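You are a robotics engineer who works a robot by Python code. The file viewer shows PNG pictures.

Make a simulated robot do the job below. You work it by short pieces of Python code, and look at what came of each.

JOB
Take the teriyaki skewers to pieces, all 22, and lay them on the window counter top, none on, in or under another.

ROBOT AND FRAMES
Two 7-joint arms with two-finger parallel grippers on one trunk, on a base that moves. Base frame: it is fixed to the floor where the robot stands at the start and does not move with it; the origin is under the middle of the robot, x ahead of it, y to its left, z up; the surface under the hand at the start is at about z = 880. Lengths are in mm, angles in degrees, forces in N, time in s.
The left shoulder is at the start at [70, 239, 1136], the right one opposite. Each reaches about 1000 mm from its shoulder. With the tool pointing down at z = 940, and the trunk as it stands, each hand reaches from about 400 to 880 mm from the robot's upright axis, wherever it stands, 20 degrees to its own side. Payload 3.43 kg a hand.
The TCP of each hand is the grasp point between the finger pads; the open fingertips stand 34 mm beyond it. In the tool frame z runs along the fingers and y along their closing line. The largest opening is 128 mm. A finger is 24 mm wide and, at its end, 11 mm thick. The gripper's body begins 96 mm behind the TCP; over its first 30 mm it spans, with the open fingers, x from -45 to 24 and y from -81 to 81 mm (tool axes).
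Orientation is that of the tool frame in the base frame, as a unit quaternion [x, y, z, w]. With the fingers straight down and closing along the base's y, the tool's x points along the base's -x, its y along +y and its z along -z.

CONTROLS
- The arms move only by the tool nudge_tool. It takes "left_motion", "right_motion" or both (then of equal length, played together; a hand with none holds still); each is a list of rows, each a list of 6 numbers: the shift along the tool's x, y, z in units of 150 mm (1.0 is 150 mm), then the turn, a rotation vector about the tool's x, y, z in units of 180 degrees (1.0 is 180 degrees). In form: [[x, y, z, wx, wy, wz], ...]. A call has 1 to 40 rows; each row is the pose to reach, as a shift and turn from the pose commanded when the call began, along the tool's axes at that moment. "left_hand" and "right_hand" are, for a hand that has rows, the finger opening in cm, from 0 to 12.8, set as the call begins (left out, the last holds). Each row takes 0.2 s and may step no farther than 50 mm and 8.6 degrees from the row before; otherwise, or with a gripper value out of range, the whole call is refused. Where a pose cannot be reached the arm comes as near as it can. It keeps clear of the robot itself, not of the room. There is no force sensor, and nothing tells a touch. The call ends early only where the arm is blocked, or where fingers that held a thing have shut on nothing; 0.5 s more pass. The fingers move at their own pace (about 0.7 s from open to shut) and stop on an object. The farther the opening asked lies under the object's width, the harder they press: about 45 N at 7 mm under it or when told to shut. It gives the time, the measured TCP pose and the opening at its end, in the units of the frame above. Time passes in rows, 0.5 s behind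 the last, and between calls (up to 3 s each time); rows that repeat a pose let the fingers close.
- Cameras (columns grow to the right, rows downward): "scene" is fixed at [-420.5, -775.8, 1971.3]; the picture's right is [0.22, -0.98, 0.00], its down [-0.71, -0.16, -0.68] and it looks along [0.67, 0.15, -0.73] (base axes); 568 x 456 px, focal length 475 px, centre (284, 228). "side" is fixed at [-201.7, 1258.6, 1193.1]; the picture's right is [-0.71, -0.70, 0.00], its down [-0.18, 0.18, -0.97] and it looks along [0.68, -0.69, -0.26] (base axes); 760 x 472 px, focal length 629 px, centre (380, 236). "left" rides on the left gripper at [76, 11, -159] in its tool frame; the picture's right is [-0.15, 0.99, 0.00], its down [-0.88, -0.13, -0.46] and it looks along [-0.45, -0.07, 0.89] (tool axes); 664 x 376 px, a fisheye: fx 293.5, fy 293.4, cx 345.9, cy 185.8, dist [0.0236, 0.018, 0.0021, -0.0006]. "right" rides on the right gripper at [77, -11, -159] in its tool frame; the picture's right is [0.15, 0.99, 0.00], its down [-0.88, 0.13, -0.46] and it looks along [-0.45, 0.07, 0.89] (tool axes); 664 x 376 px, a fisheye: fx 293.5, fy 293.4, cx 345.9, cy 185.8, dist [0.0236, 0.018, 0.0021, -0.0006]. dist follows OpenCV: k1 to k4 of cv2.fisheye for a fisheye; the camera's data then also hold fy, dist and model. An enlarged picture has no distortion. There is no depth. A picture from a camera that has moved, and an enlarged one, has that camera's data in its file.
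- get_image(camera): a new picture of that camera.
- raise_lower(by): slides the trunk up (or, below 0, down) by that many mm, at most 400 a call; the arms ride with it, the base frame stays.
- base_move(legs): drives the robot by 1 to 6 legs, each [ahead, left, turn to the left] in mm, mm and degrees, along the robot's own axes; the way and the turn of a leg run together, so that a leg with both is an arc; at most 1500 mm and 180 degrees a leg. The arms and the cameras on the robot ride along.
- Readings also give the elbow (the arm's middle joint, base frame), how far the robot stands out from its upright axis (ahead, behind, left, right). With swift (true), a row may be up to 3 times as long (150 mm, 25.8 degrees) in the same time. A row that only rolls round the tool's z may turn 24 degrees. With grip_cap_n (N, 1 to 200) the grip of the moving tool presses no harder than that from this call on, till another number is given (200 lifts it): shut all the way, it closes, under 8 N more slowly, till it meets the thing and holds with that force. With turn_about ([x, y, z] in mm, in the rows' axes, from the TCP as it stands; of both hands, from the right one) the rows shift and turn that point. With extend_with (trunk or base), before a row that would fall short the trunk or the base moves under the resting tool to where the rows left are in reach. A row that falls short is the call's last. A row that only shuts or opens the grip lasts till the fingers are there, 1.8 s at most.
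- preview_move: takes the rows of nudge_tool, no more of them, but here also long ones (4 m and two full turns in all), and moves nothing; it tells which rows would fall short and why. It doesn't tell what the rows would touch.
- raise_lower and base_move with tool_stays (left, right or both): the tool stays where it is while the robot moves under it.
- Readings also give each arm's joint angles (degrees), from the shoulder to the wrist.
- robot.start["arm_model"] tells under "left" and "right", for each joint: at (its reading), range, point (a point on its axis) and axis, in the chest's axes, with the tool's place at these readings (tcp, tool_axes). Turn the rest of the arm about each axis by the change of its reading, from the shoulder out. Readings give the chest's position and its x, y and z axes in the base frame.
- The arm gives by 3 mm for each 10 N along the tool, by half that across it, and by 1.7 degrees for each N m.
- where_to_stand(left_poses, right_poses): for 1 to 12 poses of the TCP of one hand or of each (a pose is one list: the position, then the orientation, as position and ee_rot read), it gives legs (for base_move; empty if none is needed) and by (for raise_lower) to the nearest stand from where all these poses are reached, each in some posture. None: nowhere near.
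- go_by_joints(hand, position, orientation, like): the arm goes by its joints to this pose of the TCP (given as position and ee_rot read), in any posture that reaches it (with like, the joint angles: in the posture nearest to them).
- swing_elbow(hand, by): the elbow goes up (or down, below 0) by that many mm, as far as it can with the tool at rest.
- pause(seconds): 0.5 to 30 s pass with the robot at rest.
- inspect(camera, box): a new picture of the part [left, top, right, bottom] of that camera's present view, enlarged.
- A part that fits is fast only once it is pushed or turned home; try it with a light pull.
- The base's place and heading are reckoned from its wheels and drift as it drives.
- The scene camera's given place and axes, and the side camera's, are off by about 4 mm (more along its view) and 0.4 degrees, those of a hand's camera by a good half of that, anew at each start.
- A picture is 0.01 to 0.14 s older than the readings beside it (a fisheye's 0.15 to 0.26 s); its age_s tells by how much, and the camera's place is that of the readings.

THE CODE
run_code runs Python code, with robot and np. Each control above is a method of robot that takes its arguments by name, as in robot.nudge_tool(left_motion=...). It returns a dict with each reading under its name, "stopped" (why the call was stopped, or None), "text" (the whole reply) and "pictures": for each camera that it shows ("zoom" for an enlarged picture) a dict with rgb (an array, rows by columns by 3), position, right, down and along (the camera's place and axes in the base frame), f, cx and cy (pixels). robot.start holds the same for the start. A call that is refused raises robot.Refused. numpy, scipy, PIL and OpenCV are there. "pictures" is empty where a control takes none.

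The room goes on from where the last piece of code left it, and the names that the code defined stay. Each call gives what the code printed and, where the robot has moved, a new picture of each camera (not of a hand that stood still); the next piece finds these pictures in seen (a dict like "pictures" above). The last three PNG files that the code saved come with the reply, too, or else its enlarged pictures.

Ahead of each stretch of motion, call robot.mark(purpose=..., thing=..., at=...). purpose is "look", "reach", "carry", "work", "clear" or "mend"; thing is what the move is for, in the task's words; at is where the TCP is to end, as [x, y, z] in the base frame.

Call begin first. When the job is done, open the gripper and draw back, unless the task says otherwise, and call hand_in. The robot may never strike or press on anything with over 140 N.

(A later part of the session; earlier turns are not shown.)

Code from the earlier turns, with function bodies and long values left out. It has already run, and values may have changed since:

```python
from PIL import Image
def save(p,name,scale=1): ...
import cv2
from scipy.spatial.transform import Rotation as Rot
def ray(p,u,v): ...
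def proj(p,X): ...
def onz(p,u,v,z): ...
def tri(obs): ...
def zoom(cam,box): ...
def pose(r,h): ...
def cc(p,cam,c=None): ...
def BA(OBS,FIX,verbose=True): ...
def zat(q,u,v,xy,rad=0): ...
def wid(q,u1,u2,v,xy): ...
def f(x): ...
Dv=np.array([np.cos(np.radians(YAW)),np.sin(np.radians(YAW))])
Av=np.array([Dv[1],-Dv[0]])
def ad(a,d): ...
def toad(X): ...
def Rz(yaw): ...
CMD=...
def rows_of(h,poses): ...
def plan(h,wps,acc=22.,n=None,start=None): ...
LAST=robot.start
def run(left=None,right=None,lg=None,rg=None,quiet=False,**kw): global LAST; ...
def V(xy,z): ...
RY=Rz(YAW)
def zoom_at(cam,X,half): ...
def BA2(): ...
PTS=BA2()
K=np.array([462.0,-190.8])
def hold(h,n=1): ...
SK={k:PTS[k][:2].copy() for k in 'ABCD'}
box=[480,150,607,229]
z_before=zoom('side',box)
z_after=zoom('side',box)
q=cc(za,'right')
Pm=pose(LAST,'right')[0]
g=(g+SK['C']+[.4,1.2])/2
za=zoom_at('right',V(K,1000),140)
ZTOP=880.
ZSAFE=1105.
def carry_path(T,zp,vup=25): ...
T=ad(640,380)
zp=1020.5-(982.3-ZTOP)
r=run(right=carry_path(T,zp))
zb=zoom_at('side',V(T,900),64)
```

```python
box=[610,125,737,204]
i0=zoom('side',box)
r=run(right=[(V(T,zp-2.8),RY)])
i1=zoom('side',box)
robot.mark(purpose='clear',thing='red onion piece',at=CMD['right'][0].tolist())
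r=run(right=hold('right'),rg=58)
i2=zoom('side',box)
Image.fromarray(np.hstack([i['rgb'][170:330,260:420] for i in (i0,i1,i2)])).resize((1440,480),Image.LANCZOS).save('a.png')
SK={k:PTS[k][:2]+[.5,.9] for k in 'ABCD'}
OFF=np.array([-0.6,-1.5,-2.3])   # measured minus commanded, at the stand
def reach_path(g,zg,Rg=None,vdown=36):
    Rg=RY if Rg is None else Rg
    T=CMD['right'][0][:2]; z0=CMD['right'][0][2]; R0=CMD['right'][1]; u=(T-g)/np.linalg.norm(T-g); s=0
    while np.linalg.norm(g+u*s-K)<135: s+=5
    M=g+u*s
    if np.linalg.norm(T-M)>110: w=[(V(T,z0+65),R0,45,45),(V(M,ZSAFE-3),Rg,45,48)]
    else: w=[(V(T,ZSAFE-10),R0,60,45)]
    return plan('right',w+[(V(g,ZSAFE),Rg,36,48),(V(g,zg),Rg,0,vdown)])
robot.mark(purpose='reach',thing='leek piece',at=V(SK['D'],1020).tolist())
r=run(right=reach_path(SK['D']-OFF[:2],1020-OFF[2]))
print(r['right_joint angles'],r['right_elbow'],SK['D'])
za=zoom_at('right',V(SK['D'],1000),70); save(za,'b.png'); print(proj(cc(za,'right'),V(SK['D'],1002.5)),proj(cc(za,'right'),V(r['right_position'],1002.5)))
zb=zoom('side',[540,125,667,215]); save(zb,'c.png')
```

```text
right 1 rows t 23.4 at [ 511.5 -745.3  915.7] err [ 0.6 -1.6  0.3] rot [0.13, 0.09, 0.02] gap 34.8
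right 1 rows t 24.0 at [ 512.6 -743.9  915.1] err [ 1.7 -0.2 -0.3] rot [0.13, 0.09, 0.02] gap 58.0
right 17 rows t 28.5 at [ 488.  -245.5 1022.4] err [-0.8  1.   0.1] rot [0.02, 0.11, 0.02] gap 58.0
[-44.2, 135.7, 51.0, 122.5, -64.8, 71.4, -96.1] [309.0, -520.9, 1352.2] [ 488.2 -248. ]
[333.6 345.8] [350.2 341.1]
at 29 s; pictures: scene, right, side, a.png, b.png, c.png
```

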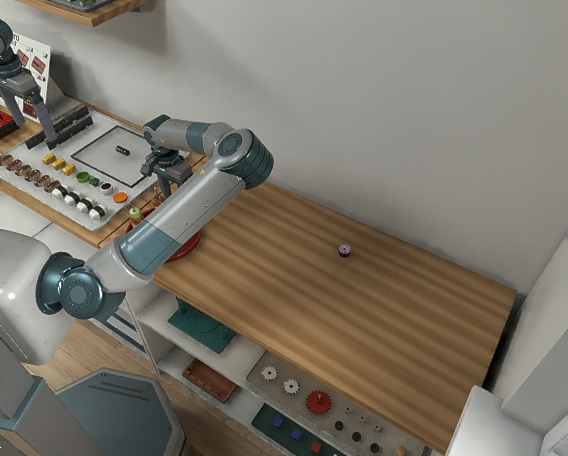

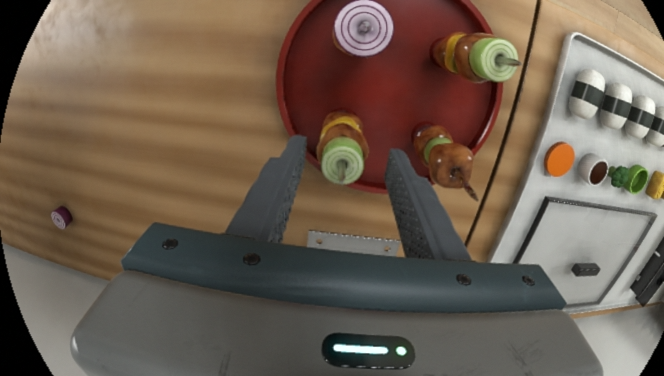

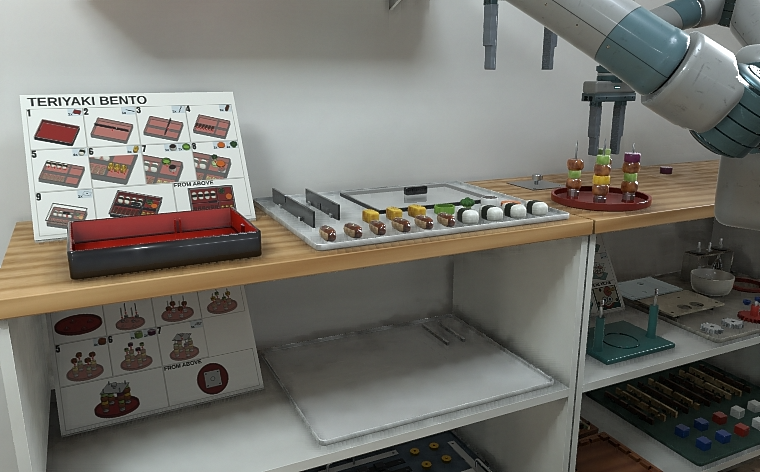

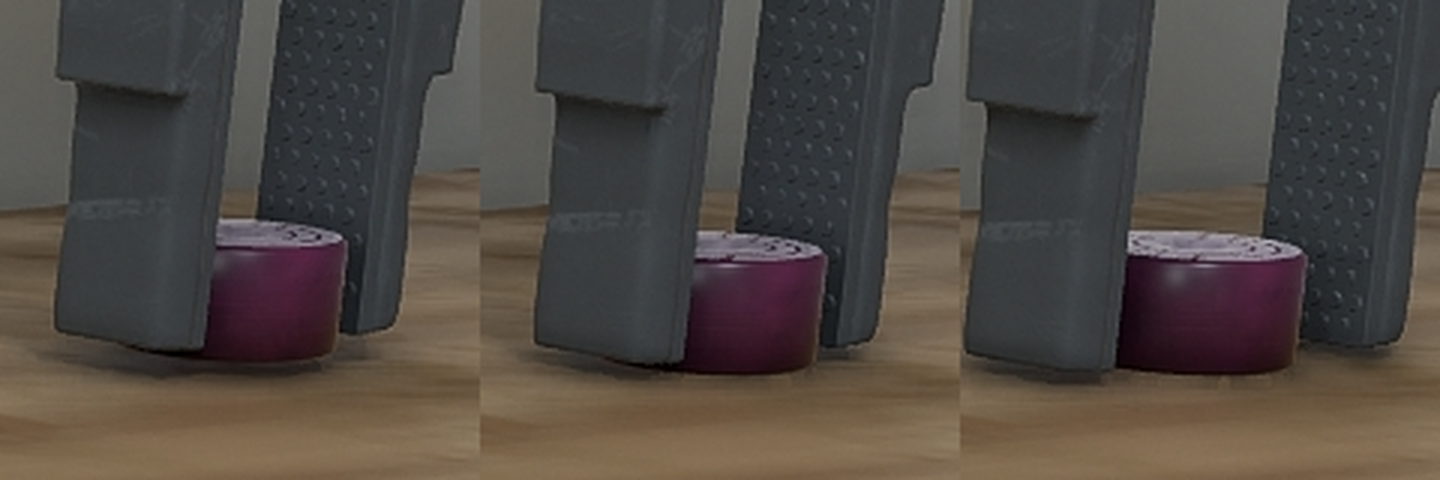

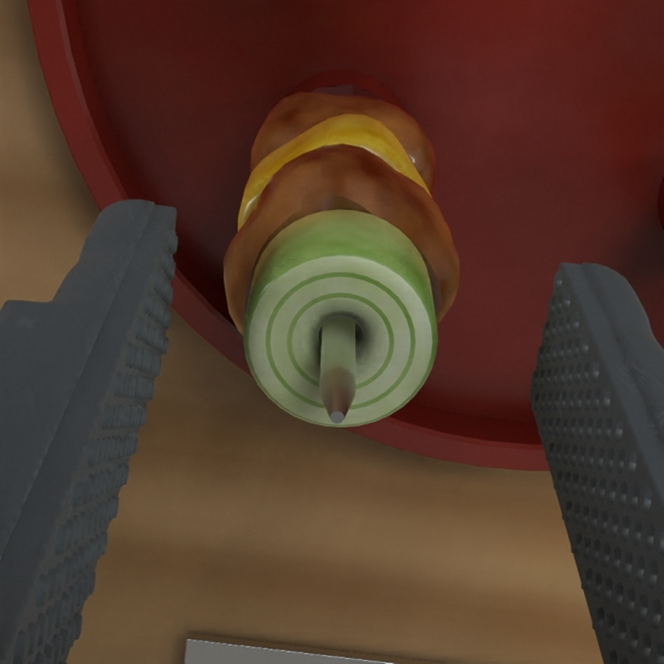

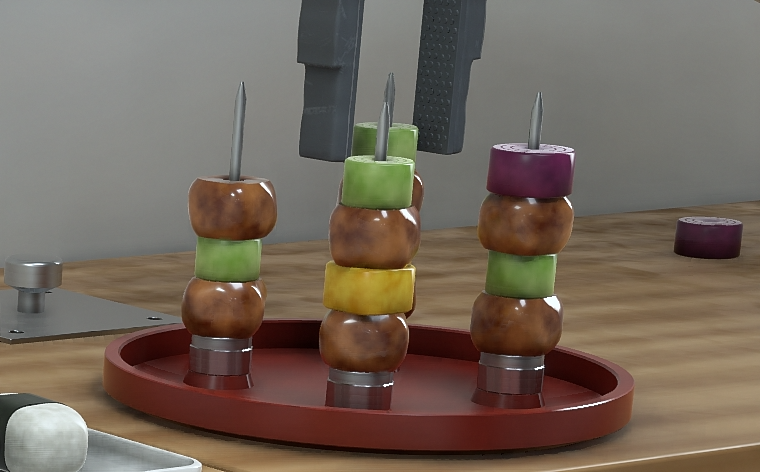

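```python
SK={k:PTS[k][:2]+[.4,1.3] for k in 'ABCD'}
OFFS={k:np.array([-.7,.6,-.3]) for k in 'ABD'}; OFFS['C']=np.array([-.7,-1.,-1.8])
BOT={4:982.3,3:956.0,2:936.8,1:910.3}
def carry_path(T,zp,Rp,vup=25):
    g=CMD['right'][0][:2]; Rg=CMD['right'][1]; u=(T-g)/np.linalg.norm(T-g); s=0
    while np.linalg.norm(g+u*s-K)<125: s+=5
    M=g+u*s; w=[(V(g,ZSAFE),Rg,36,vup)]
    Rm=Rg*Rot.from_rotvec((Rg.inv()*Rp).as_rotvec()*max(s-81,0)/np.linalg.norm(T-g))
    if np.linalg.norm(T-M)>110: w+=[(V(M,ZSAFE-3),Rm,45,48),(V(T,zp+65),Rp,45,48)]
    else: w+=[(V(T,ZSAFE-15),Rp,60,48)]
    return plan('right',w+[(V(T,zp+8),Rp,0,40),(V(T,zp),Rp,0,12)])
def reach_path(g,zg,Rg=None,vdown=36):
    Rg=RY if Rg is None else Rg
    T=CMD['right'][0][:2]; z0=CMD['right'][0][2]; R0=CMD['right'][1]; u=(T-g)/np.linalg.norm(T-g); s=0
    while np.linalg.norm(g+u*s-K)<135: s+=5
    M=g+u*s
    Rm=Rg*Rot.from_rotvec((Rg.inv()*R0).as_rotvec()*max(s-81,0)/np.linalg.norm(T-g))
    if np.linalg.norm(T-M)>110: w=[(V(T,z0+70),R0,42,45),(V(M,ZSAFE-3),Rm,45,48)]
    else: w=[(V(T,ZSAFE-10),R0,60,45)]
    return plan('right',w+[(V(g,ZSAFE),Rg,36,48),(V(g,zg),Rg,0,vdown)])
SBOX=[540,125,667,215]
REF=zoom('side',SBOX)['rgb'].copy()
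def platter_shift():
    im=zoom('side',SBOX)['rgb']; o=[]
    for (x0,y0,x1,y1) in ((95,335,150,410),(590,360,645,435)):
        m=cv2.matchTemplate(im[y0-20:y1+20,x0-30:x1+30],REF[y0:y1,x0:x1],cv2.TM_CCOEFF_NORMED); _,mx,_,l=cv2.minMaxLoc(m); o.append((l[0]-30,l[1]-20,round(mx,2)))
    return o
PLACED=[('top plate',ad(150,385)),('red onion piece',ad(640,380))]
def reach(k,layer,name,yaw=None,dz=4.):
    tgt=V(SK[k],BOT[layer]+34+dz); c=tgt-OFFS[k]
    robot.mark(purpose='reach',thing=name,at=tgt.tolist())
    r=run(right=reach_path(c[:2],c[2],None if yaw is None else Rz(yaw)))
    OFFS[k]=.4*OFFS[k]+.6*(pose(r,'right')[0]-c)
    return r
def take(k,layer,name,T,gap,yawp,dz=4.,op=58,cap=15,fix=None):
    e=V(SK[k],BOT[layer]+34+dz)-pose(LAST,'right')[0] if fix is None else np.array(fix,float)
    assert np.abs(e).max()<7,e
    if np.linalg.norm(e[:2])>1.5 or abs(e[2])>2.2:
        r=run(right=[(CMD['right'][0]+e*.8,CMD['right'][1])]*4,rg=0,grip_cap_n=cap)
    else: r=run(right=hold('right'),rg=0,grip_cap_n=cap)
    g0=r['right_finger_gap']; assert gap[0]<g0<gap[1],g0
    zp=r['right_position'][2]-(BOT[layer]-ZTOP)-.4
    robot.mark(purpose='carry',thing=name,at=V(T,zp).tolist())
    r=run(right=carry_path(T,zp,Rz(yawp)))
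    print('   joints',r['right_joint angles'])
    assert abs(r['right_finger_gap']-g0)<3 and abs(r['right_position'][2]-zp)<3.5
    robot.mark(purpose='clear',thing=name,at=V(T,zp).tolist())
    r=run(right=hold('right'),rg=op); PLACED.append((name,T))
    s=platter_shift(); print('   platter',s); assert max(abs(s[0][0]),abs(s[1][0]),abs(s[0][1])*2)<=4
take('D',4,'leek piece',ad(640,310),(25,32),-45,fix=[0,-1.6,-2.4])
reach('B',4,'leek piece'); take('B',4,'leek piece',ad(640,240),(25,32),-45)
reach('A',4,'red onion piece'); take('A',4,'red onion piece',ad(640,170),(31,38),-45,op=62)
reach('C',3,'chicken piece')
za=zoom_at('right',V(SK['C'],980),70); save(za,'b.png'); print(proj(cc(za,'right'),V(SK['C'],982)),proj(cc(za,'right'),V(LAST['right_position'],982)))
zb=zoom('side',[540,115,730,215]); save(zb,'c.png')
```

```text
right 4 rows t 29.9 at [ 488.2 -247.3 1020.2] err [-0.6  0.5 -0.2] rot [0.18, 0.32, 0.13] gap 39.8
Traceback (most recent call last):
  File "code20", line 51, in <module>
    take('D',4,'leek piece',ad(640,310),(25,32),-45,fix=[0,-1.6,-2.4])
    ~~~~^^^^^^^^^^^^^^^^^^^^^^^^^^^^^^^^^^^^^^^^^^^^^^^^^^^^^^^^^^^^^^
  File "code20", line 42, in take
    g0=r['right_finger_gap']; assert gap[0]<g0<gap[1],g0
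                                     ^^^^^^^^^^^^^^^^
AssertionError: 39.8
at 30 s; pictures: scene, right, side, 101_zoom.png
```

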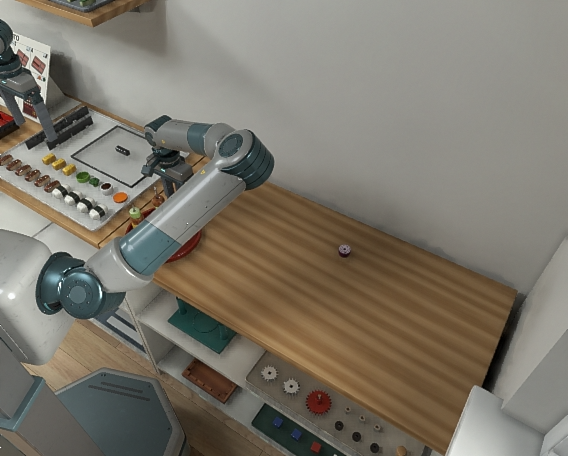

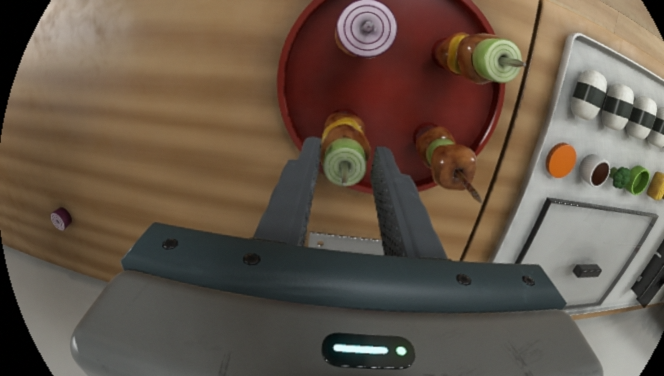

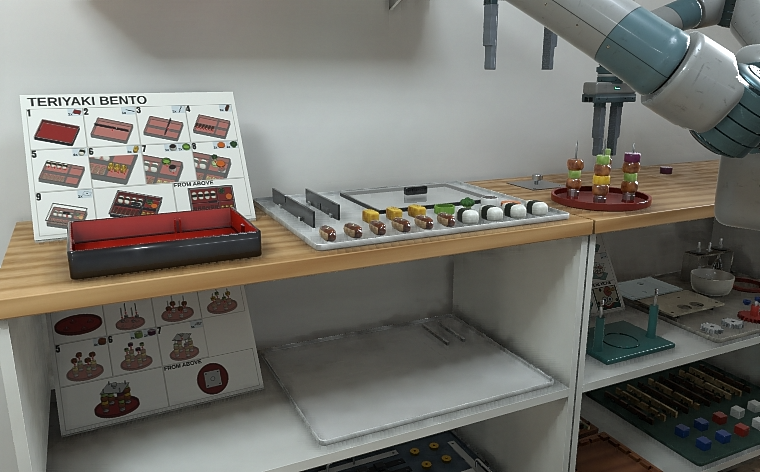

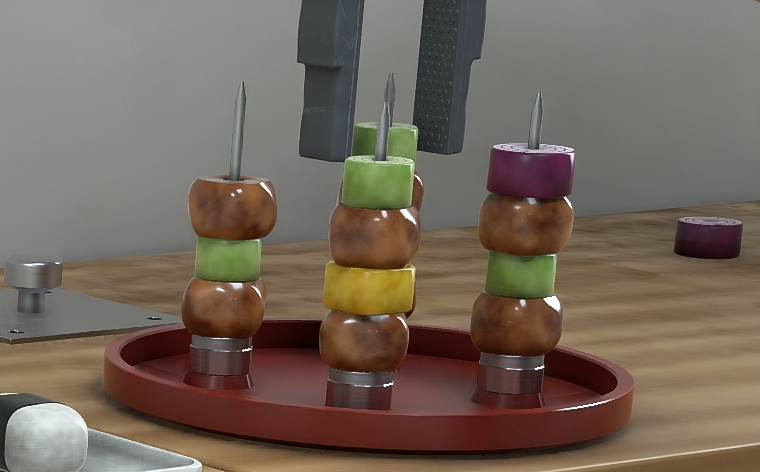

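```python
def take(k,layer,name,T,gap,yawp,dz=4.,op=58,cap=15,fix=None):
    e=V(SK[k],BOT[layer]+34+dz)-pose(LAST,'right')[0] if fix is None else np.array(fix,float)
    assert np.abs(e).max()<7,e
    et=CMD['right'][1].inv().apply(e); print('   off in tool axes',et)
    if abs(et[1])>1.8 or abs(et[0])>3 or e[2]>2.8 or e[2]<-3.5:
        run(right=[(CMD['right'][0]+e*.85,CMD['right'][1])])
    r=run(right=hold('right'),rg=0,grip_cap_n=cap)
    g0=r['right_finger_gap']; assert gap[0]<g0<gap[1],g0
    zp=r['right_position'][2]-(BOT[layer]-ZTOP)-.4
    robot.mark(purpose='carry',thing=name,at=V(T,zp).tolist())
    r=run(right=carry_path(T,zp,Rz(yawp)))
    print('   joints',r['right_joint angles'])
    assert abs(r['right_finger_gap']-g0)<3 and abs(r['right_position'][2]-zp)<3.5
    robot.mark(purpose='clear',thing=name,at=V(T,zp).tolist())
    r=run(right=hold('right'),rg=op); PLACED.append((name,T))
    s=platter_shift(); print('   platter',s); assert max(abs(s[0][0]),abs(s[1][0]),abs(s[0][1])*2)<=4
take('D',4,'leek piece',ad(640,310),(25,32),-45,fix=[0,0,0],op=52)
reach('B',4,'leek piece'); take('B',4,'leek piece',ad(640,240),(25,32),-45,op=56)
reach('A',4,'red onion piece'); take('A',4,'red onion piece',ad(640,170),(31,38),-45,op=60)
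reach('C',3,'chicken piece')
za=zoom_at('right',V(SK['C'],980),70); save(za,'b.png'); print(proj(cc(za,'right'),V(SK['C'],982)),proj(cc(za,'right'),V(LAST['right_position'],982)))
zb=zoom('side',[540,115,730,215]); save(zb,'c.png')
```

```text
off in tool axes [0. 0. 0.]
right 1 rows t 31.1 at [ 488.  -247.5 1020.3] err [-0.8  0.3 -0.1] rot [0.0, 0.0, 0.02] gap 27.2
right 17 rows t 35.0 at [ 445.8 -718.   917.1] err [ 0.2  0.6 -0.5] rot [0.06, -0.15, 0.08] gap 27.2
   joints [-29.8, 91.5, 31.2, 86.3, -88.9, 91.3, -138.0]
right 1 rows t 36.1 at [ 446.6 -719.1  915.9] err [ 1.  -0.5 -1.7] rot [0.06, -0.15, 0.08] gap 52.5
   platter [(0, 0, 1.0), (0, 0, 0.99)]
right 19 rows t 41.0 at [ 438.1 -131.5 1021.3] err [0.5 0.1 0.7] rot [-0.11, 0.02, -0.09] gap 52.5
   off in tool axes [1.3 0.  1. ]
right 1 rows t 43.1 at [ 437.6 -131.9 1018.9] err [ 0.  -0.3 -1.7] rot [-0.09, 0.13, -0.09] gap 26.4
right 19 rows t 47.3 at [ 381.5 -694.1  917.4] err [ 1.3 -0.6  1.2] rot [-0.06, 0.15, -0.03] gap 26.4
   joints [-43.3, 79.8, 55.0, 99.6, -95.8, 102.2, -133.9]
right 1 rows t 48.7 at [ 381.3 -693.   914.3] err [ 1.1  0.5 -1.9] rot [-0.06, 0.15, -0.03] gap 56.5
   platter [(0, 0, 1.0), (0, 0, 0.99)]
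right 16 rows t 52.5 at [ 404.9 -215.8 1019.6] err [-0.1 -0.4 -1. ] rot [0.09, -0.13, -0.2] gap 56.5
   off in tool axes [ 0.9  0.7 -0.7]
right 1 rows t 54.7 at [ 404.7 -215.3 1020.1] err [-0.3  0.1 -0.5] rot [0.15, 0.2, -0.09] gap 33.9
right 17 rows t 58.8 at [ 312.5 -669.7  918.3] err [-2.4 -1.3  0.9] rot [0.04, 0.11, 0.08] gap 33.9
   joints [-55.0, 71.0, 70.5, 111.2, -95.2, 106.8, -131.8]
right 1 rows t 59.5 at [ 311.9 -668.7  916.9] err [-3.  -0.3 -0.5] rot [0.09, 0.21, 0.08] gap 59.9
   platter [(0, 0, 1.0), (0, 0, 0.99)]
right 18 rows t 64.3 at [ 520.5 -163.8  995.1] err [-0.4 -1.  -0.7] rot [0.04, 0.23, -0.09] gap 59.9
[331.7 343.7] [332.1 345.7]
at 64 s; pictures: scene, right, side, b.png, c.png
```

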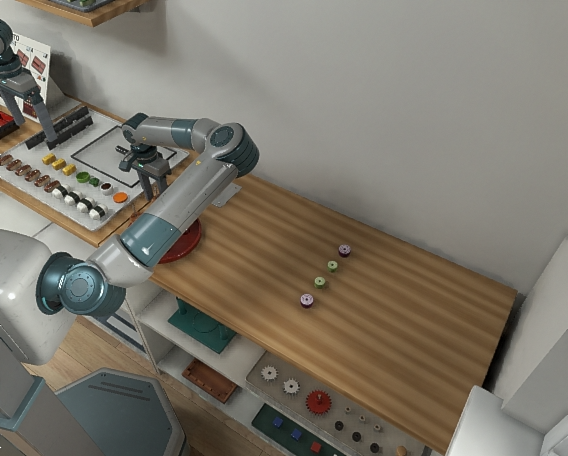

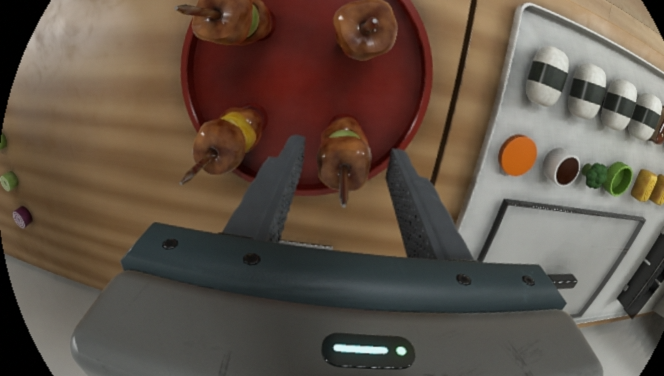

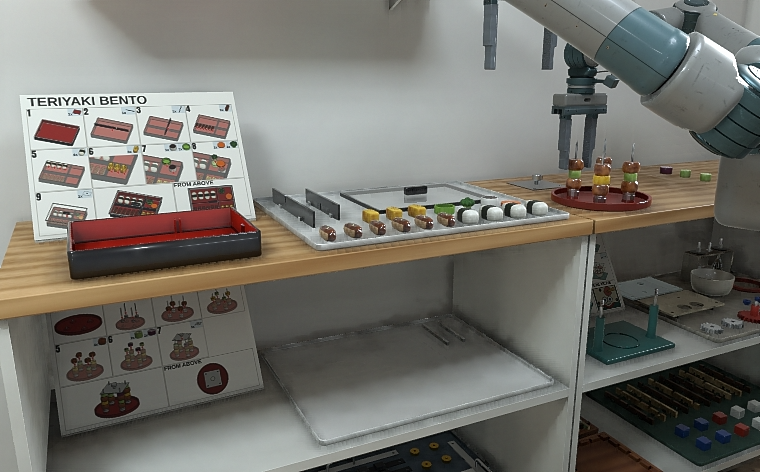

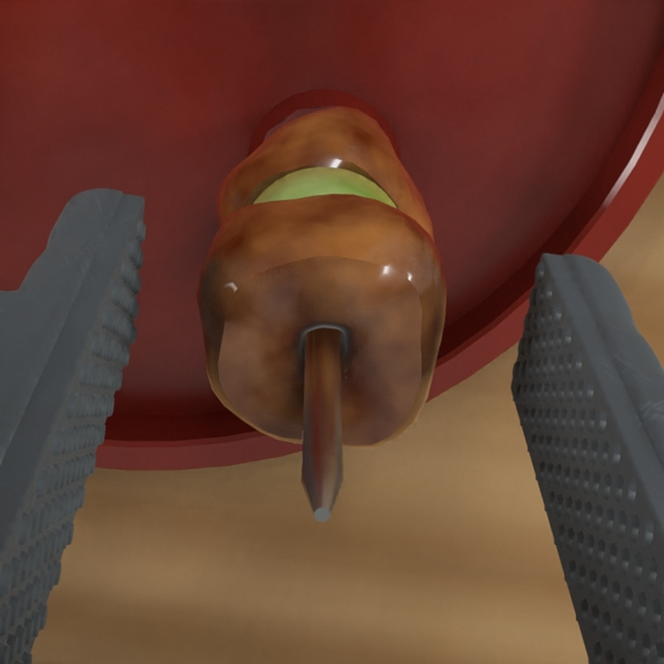

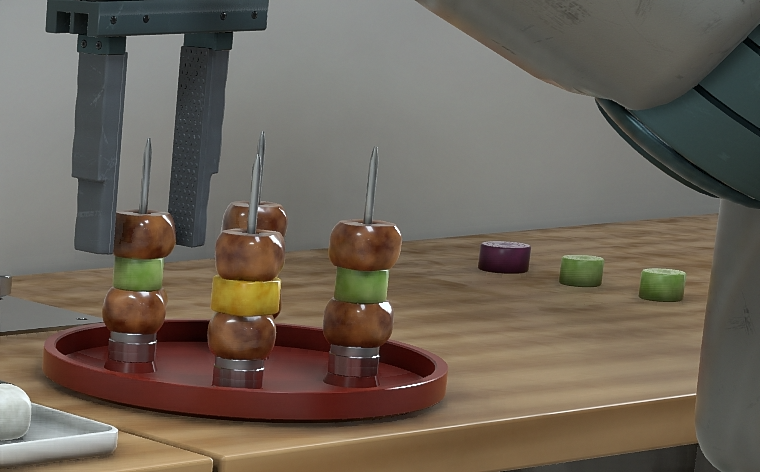

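```python
def topview(cam,xy,z,half=30,px=360,zh=45):
    p=cc(zoom_at(cam,V(xy,z),zh),cam)
    t=np.linspace(-half,half,px); aa,dd=np.meshgrid(t,-t)   # right = along the counter, up = depth
    X=np.c_[xy[0]+aa.ravel()*Av[0]+dd.ravel()*Dv[0],xy[1]+aa.ravel()*Av[1]+dd.ravel()*Dv[1],np.full(px*px,z)]
    uv=proj(p,X).astype(np.float32).reshape(px,px,2)
    im=cv2.remap(p['rgb'],uv[...,0],uv[...,1],cv2.INTER_CUBIC); im=np.clip(im*1.35,0,255).astype(np.uint8)
    cv2.drawMarker(im,(px//2,px//2),(0,255,255),cv2.MARKER_CROSS,14,1)
    return im
def four(cam,z,name,**kw):
    v={k:topview(cam,SK[k],z,**kw) for k in 'ABCD'}
    Image.fromarray(np.vstack([np.hstack([v['C'],v['D']]),np.hstack([v['B'],v['A']])])).save(name)
four('right',982,'a.png'); four('left',982,'b.png',zh=30)
```

```text
at 64 s; pictures: a.png, b.png
```

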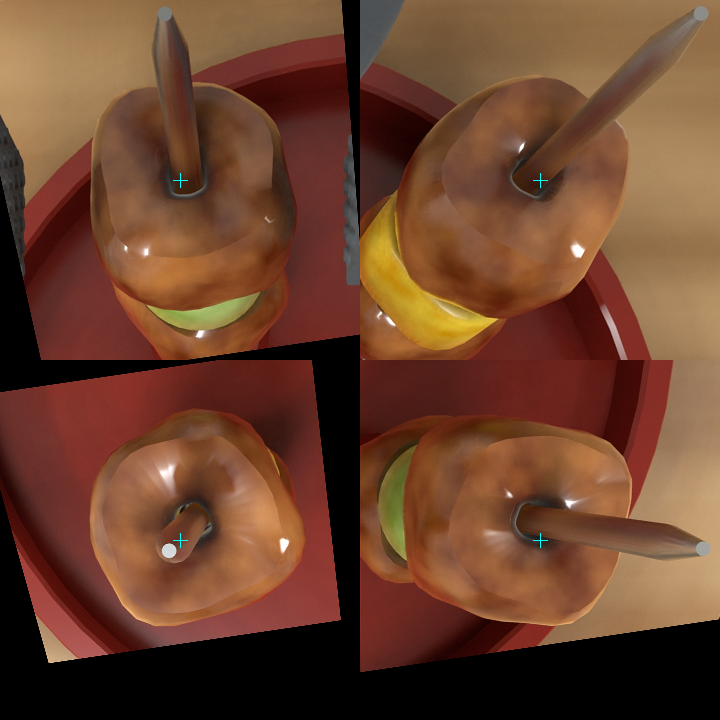

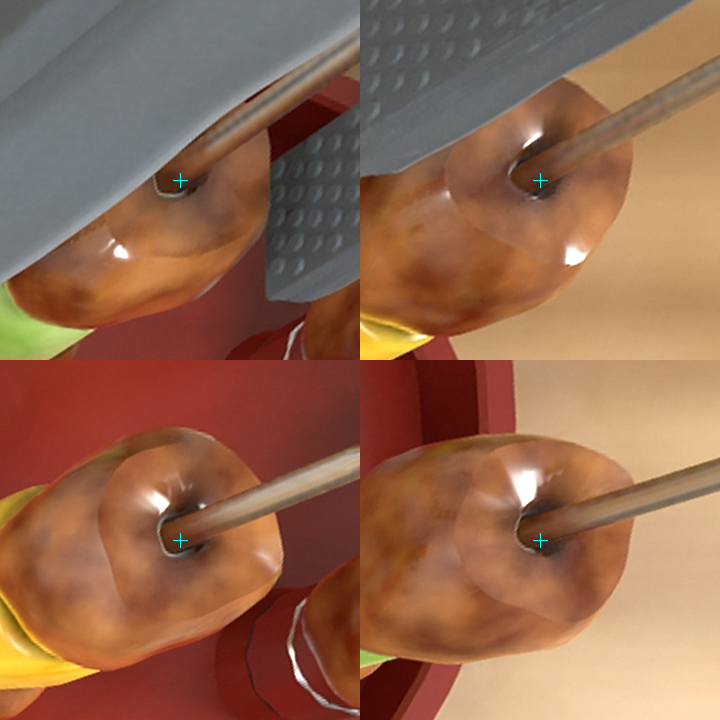

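```python
SK['A']+=1.5*Dv; SK['B']+=1.5*Dv+.8*Av; SK['C']+=.5*Av+.4*Dv; SK['D']+=1.*Dv
n='chicken piece'
take('C',3,n,ad(560,380),(29,41),-38,op=58)
reach('D',3,n,yaw=-48); take('D',3,n,ad(560,310),(29,41),-45,op=58)
reach('B',3,n,yaw=6); take('B',3,n,ad(560,240),(29,41),-38,op=58)
reach('A',3,n,yaw=-36); take('A',3,n,ad(560,170),(29,41),-40,op=52)
reach('C',2,'leek piece',dz=5)
v=[topview('right',SK[k],956) for k in 'CDB']+[topview('left',SK['B'],956,zh=30)]
Image.fromarray(np.vstack([np.hstack(v[:2]),np.hstack(v[2:])])).save('a.png')
zb=zoom('side',[540,115,730,215]); save(zb,'c.png')
```

```text
off in tool axes [-0.1 -0.6  1.1]
right 1 rows t 66.5 at [ 520.5 -163.7  995.4] err [-0.4 -0.9 -0.4] rot [0.06, 0.34, -0.09] gap 34.6
right 19 rows t 71.4 at [ 540.4 -670.3  918.2] err [ 0.8 -1.3 -0.8] rot [0.18, 0.18, 0.3] gap 34.6
   joints [-50.8, 108.2, 38.9, 78.9, -76.0, 79.3, -141.8]
right 1 rows t 72.0 at [ 542.2 -669.4  919.5] err [ 2.6 -0.4  0.5] rot [0.22, 0.29, -0.28] gap 57.6
   platter [(0, 0, 1.0), (0, 0, 0.99)]
right 16 rows t 76.4 at [ 488.8 -249.3  991.6] err [-0.9 -0.7 -2.7] rot [-0.15, -0.06, 0.2] gap 57.6
   off in tool axes [ 0.8  1.  -2.4]
right 1 rows t 78.3 at [ 489.7 -249.3  991.4] err [-0.  -0.7 -2.9] rot [-0.01, 0.26, 0.1] gap 36.6
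right 17 rows t 82.1 at [ 474.8 -647.3  914.6] err [ 0.6 -3.4 -0.4] rot [0.11, -0.04, 0.23] gap 36.5
   joints [-36.9, 97.0, 33.2, 94.6, -84.7, 85.4, -126.7]
right 1 rows t 83.4 at [ 475.5 -646.8  914.2] err [ 1.3 -2.9 -0.8] rot [0.21, -0.09, 0.23] gap 58.1
   platter [(0, 0, 1.0), (0, 0, 0.92)]
right 18 rows t 88.3 at [ 437.6 -133.6  989.9] err [-0.4 -1.  -3.8] rot [-0.13, 0.22, -0.38] gap 58.1
   off in tool axes [-0.5  1.3 -4.1]
right 1 rows t 89.1 at [ 439.5 -131.1  995.6] err [ 1.2  0.4 -1.6] rot [-0.13, 0.22, -0.38] gap 58.1
right 1 rows t 91.3 at [ 439.  -132.   996.2] err [ 0.7 -0.5 -1. ] rot [0.0, 0.0, 0.19] gap 36.9
right 18 rows t 95.4 at [ 408.8 -620.3  920.8] err [-0.1 -1.5  1. ] rot [0.07, 0.22, 0.19] gap 36.9
   joints [-48.6, 85.0, 55.4, 108.1, -91.1, 97.5, -128.2]
right 1 rows t 96.8 at [ 407.8 -619.2  916.3] err [-1.1 -0.4 -3.5] rot [0.07, 0.22, 0.19] gap 57.7
   platter [(0, 0, 1.0), (0, 0, 0.99)]
right 16 rows t 100.4 at [ 403.1 -217.6  993.3] err [-2.9 -2.3 -1.4] rot [0.18, 0.18, -0.0] gap 57.7
   off in tool axes [-0.8  3.4 -0.7]
right 1 rows t 100.9 at [ 406.3 -215.2  995.5] err [-2.  -1.8  0.2] rot [0.18, 0.18, -0.0] gap 57.7
right 1 rows t 103.0 at [ 406.5 -216.7  994.7] err [-1.8 -3.3 -0.6] rot [-0.33, 0.11, 0.11] gap 35.5
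right 16 rows t 106.6 at [ 341.5 -596.5  919.9] err [-2.  -2.8  1.6] rot [-0.03, 0.25, 0.01] gap 35.5
   joints [-42.6, 74.4, 57.6, 120.0, -93.3, 107.8, -122.6]
right 1 rows t 107.1 at [ 341.6 -596.2  918.2] err [-1.9 -2.5 -0.1] rot [0.01, 0.36, 0.01] gap 51.5
   platter [(0, 0, 0.99), (0, 0, 0.99)]
right 17 rows t 111.5 at [ 519.7 -163.2  976. ] err [-1.2  0.2 -0.9] rot [-0.13, -0.09, 0.02] gap 51.5
at 112 s; pictures: scene, right, side, a.png, c.png
```

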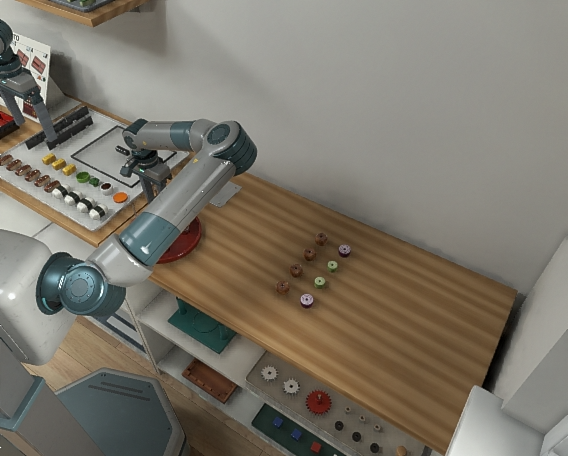

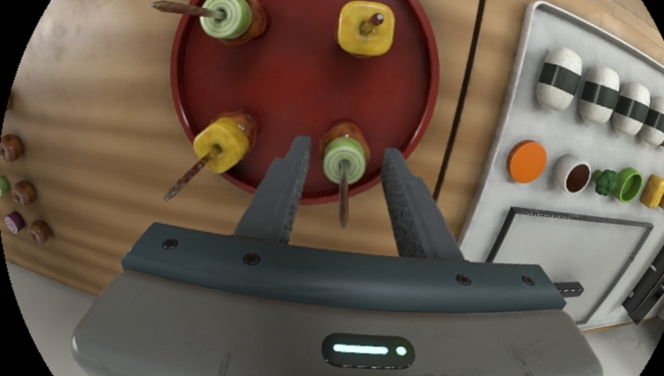

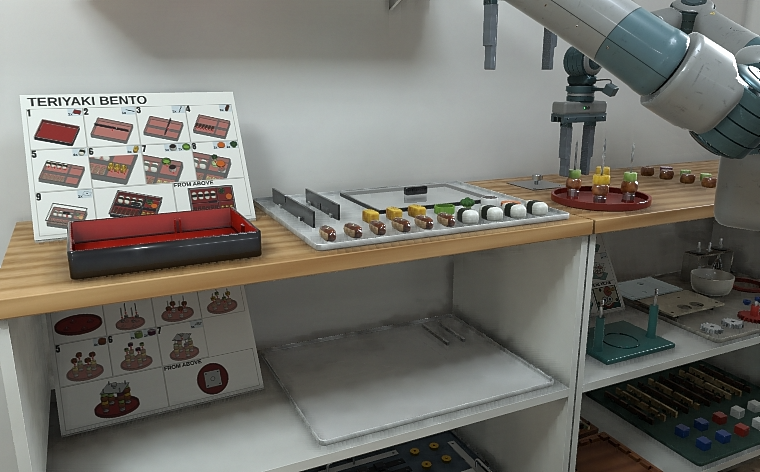

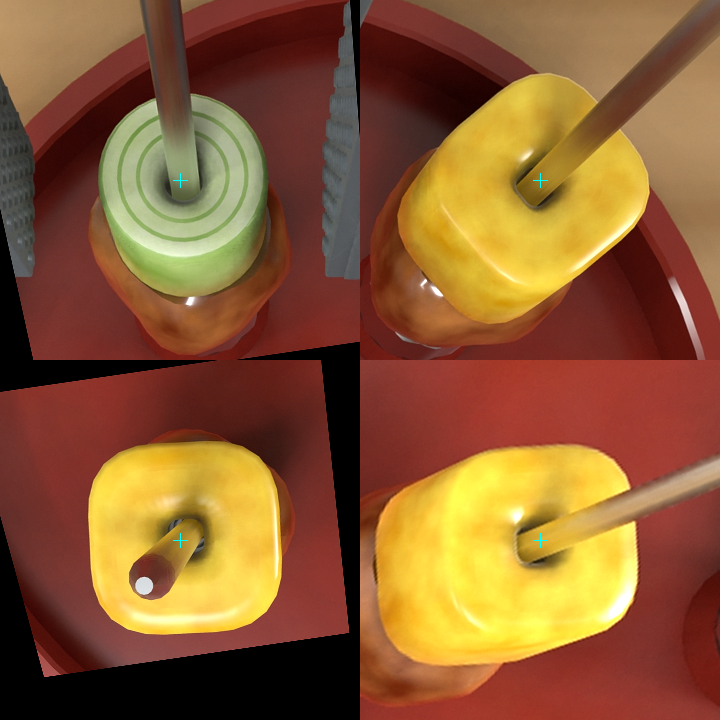

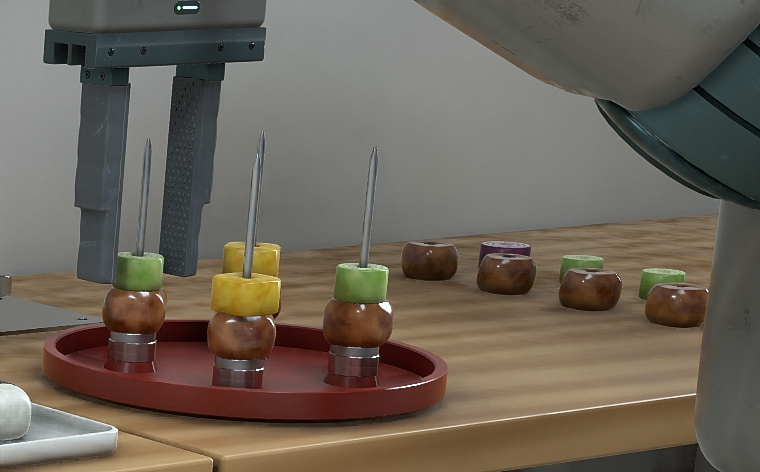

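```python
OFF=np.array([-.8,-.6,-1.2])
def reach(k,layer,name,yaw=None,dz=5.):
    tgt=V(SK[k],BOT[layer]+34+dz); c=tgt-OFF
    robot.mark(purpose='reach',thing=name,at=tgt.tolist())
    return run(right=reach_path(c[:2],c[2],None if yaw is None else Rz(yaw)))
def take(k,layer,name,T,gap,yawp,dz=5.,op=58,cap=15):
    P1=pose(LAST,'right')[0]; e=V(SK[k],BOT[layer]+34+dz)-P1
    assert np.abs(e).max()<7,e
    et=CMD['right'][1].inv().apply(e); print('   off in tool axes',et)
    if abs(et[1])>2.6 or abs(et[0])>4 or abs(e[2])>3.7:
        P1=pose(run(right=[(CMD['right'][0]+e*.7,CMD['right'][1])]),'right')[0]
    r=run(right=hold('right'),rg=0,grip_cap_n=cap)
    g0=r['right_finger_gap']; assert gap[0]<g0<gap[1],g0
    zp=(r['right_position'][2]+P1[2])/2-(BOT[layer]-ZTOP)+.3
    robot.mark(purpose='carry',thing=name,at=V(T,zp).tolist())
    r=run(right=carry_path(T,zp,Rz(yawp)))
    print('   joints',r['right_joint angles'])
    assert abs(r['right_finger_gap']-g0)<3 and abs(r['right_position'][2]-zp)<3.5
    robot.mark(purpose='clear',thing=name,at=V(T,zp).tolist())
    r=run(right=hold('right'),rg=op); PLACED.append((name,T))
    s=platter_shift(); print('   platter',s); assert max(abs(s[0][0]),abs(s[1][0]),abs(s[0][1])*2)<=4
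take('C',2,'leek piece',ad(480,380),(24,32),-30,op=56)
reach('D',2,'pineapple piece',yaw=-69); take('D',2,'pineapple piece',ad(480,310),(27,37),-60,op=56)
reach('B',2,'pineapple piece',yaw=-19); take('B',2,'pineapple piece',ad(480,240),(27,37),-25,op=52)
reach('A',2,'leek piece',yaw=-25)
four('right',936.5,'a.png')
zb=zoom('side',[540,115,730,215]); save(zb,'c.png')
```

```text
off in tool axes [-1.1 -0.9  0.2]
right 1 rows t 113.8 at [ 519.6 -163.5  976.7] err [-1.3 -0.1 -0.2] rot [-0.13, -0.09, 0.02] gap 27.6
right 18 rows t 117.8 at [ 569.8 -596.7  919.6] err [ 1.6 -2.4 -0.2] rot [0.03, 0.11, 0.09] gap 27.0
   joints [-51.6, 114.1, 37.5, 85.2, -73.3, 75.1, -140.0]
right 1 rows t 119.2 at [ 568.9 -594.6  919.4] err [ 0.7 -0.3 -0.5] rot [0.03, 0.11, 0.09] gap 56.0
   platter [(0, 0, 0.99), (0, 0, 0.99)]
right 15 rows t 123.2 at [ 488.7 -246.2  975.6] err [-1.1  1.2 -1.4] rot [0.06, 0.09, 0.19] gap 56.0
   off in tool axes [-1.8 -0.3 -0.2]
right 1 rows t 125.3 at [ 488.8 -246.7  975.3] err [-1.   0.7 -1.7] rot [-0.16, -0.03, 0.28] gap 34.2
right 16 rows t 128.9 at [ 502.4 -570.8  919.5] err [-0.5 -1.6  0.5] rot [-0.16, -0.04, -0.1] gap 34.2
   joints [-41.7, 105.0, 34.1, 101.3, -80.8, 79.4, -100.3]
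right 1 rows t 129.7 at [ 502.9 -570.1  917. ] err [ 0.  -0.9 -2. ] rot [0.0, 0.0, -0.1] gap 56.1
   platter [(0, 0, 0.99), (0, 0, 0.98)]
right 17 rows t 133.5 at [ 437.3 -132.1  977. ] err [-1.5 -0.4  0. ] rot [0.13, 0.09, -0.34] gap 56.1
   off in tool axes [-0.7  0.1  1.2]
right 1 rows t 135.4 at [ 438.3 -131.9  975. ] err [-0.5 -0.2 -2. ] rot [0.02, 0.11, 0.11] gap 34.3
right 18 rows t 139.4 at [ 436.2 -545.4  919.6] err [-1.3 -1.3  0.1] rot [0.22, -0.05, -0.07] gap 34.3
   joints [-47.6, 92.9, 49.2, 114.5, -87.6, 90.5, -128.3]
right 1 rows t 140.1 at [ 438.7 -545.7  919.3] err [ 1.2 -1.6 -0.2] rot [0.22, -0.05, -0.07] gap 52.4
   platter [(-1, 0, 0.99), (-1, 0, 0.96)]
right 15 rows t 143.6 at [ 408.5 -213.5  975.6] err [ 2.   1.2 -1.4] rot [0.22, -0.05, -0.07] gap 52.4
at 144 s; pictures: scene, right, side, a.png, c.png
```

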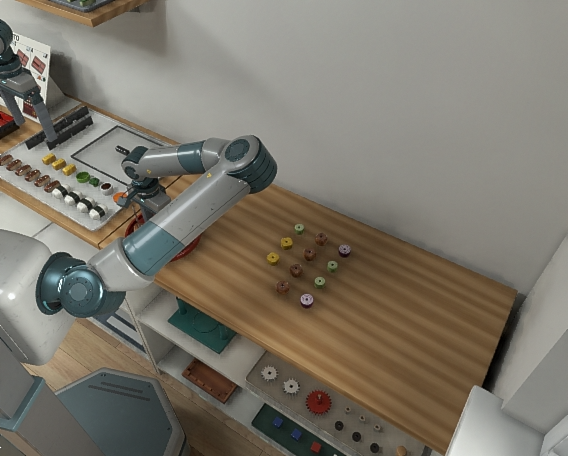

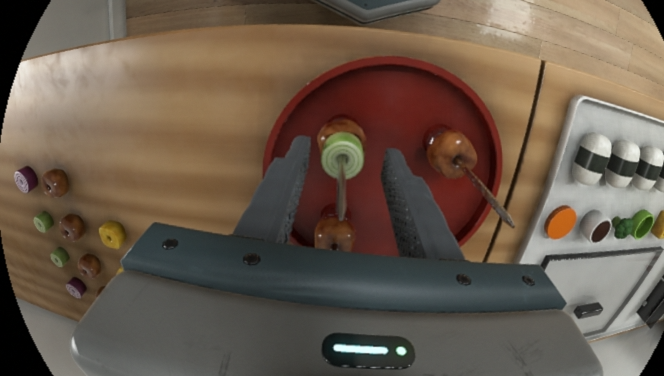

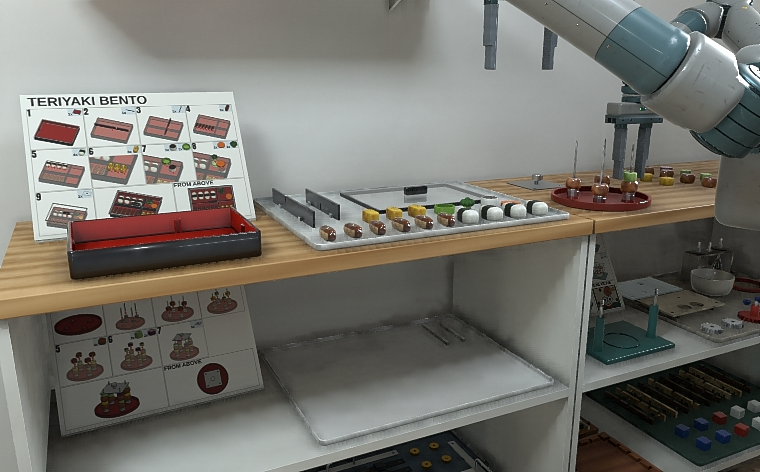

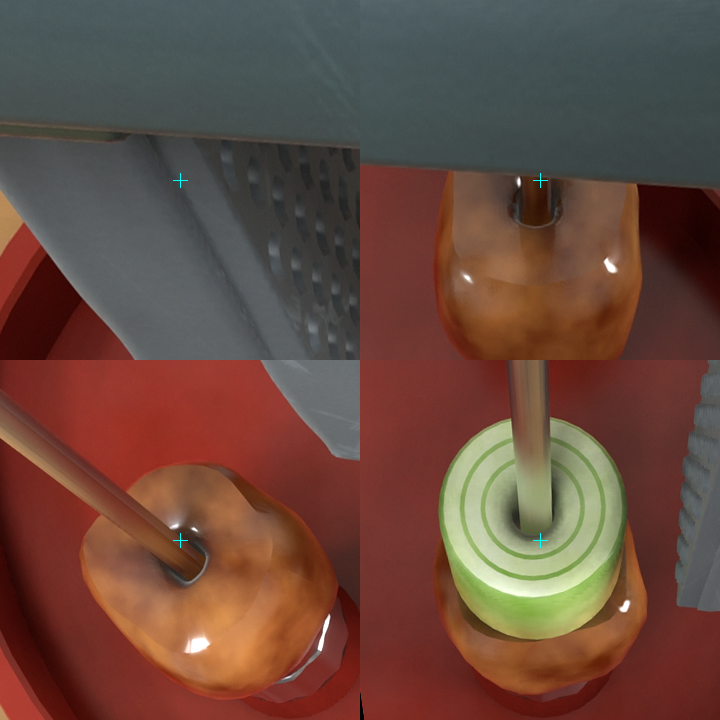

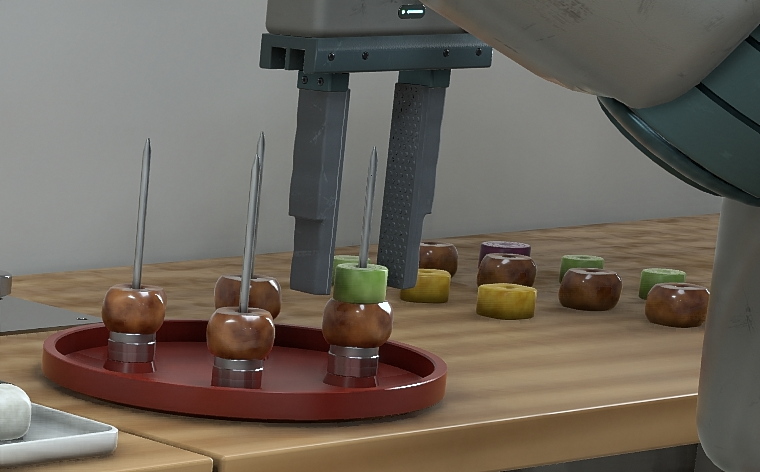

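```python
take('A',2,'leek piece',ad(480,170),(24,32),-30,op=58)
four('left',936.5,'a.png',zh=30); four('scene',936.5,'b.png',zh=30)
zb=zoom('side',SBOX); save(zb,'c.png')
```

```text
off in tool axes [ 1.8 -2.9 -0.2]
right 1 rows t 144.1 at [ 405.9 -214.3  975.6] err [ 1.4  1.7 -1.5] rot [0.22, -0.05, -0.07] gap 52.4
right 1 rows t 146.6 at [ 405.5 -215.8  975.9] err [ 1.   0.2 -1.2] rot [-0.11, 0.02, 0.04] gap 27.1
right 15 rows t 150.0 at [ 371.6 -518.3  919.8] err [-0.6  0.7  0.5] rot [-0.03, -0.11, 0.34] gap 26.4
   joints [-42.1, 83.6, 49.9, 127.0, -89.4, 98.8, -117.8]
right 1 rows t 150.7 at [ 370.9 -518.3  917. ] err [-1.3  0.7 -2.2] rot [-0.03, -0.11, 0.34] gap 58.4
   platter [(-1, 0, 0.99), (-1, 0, 0.98)]
at 151 s; pictures: scene, right, side, a.png, b.png, c.png
```

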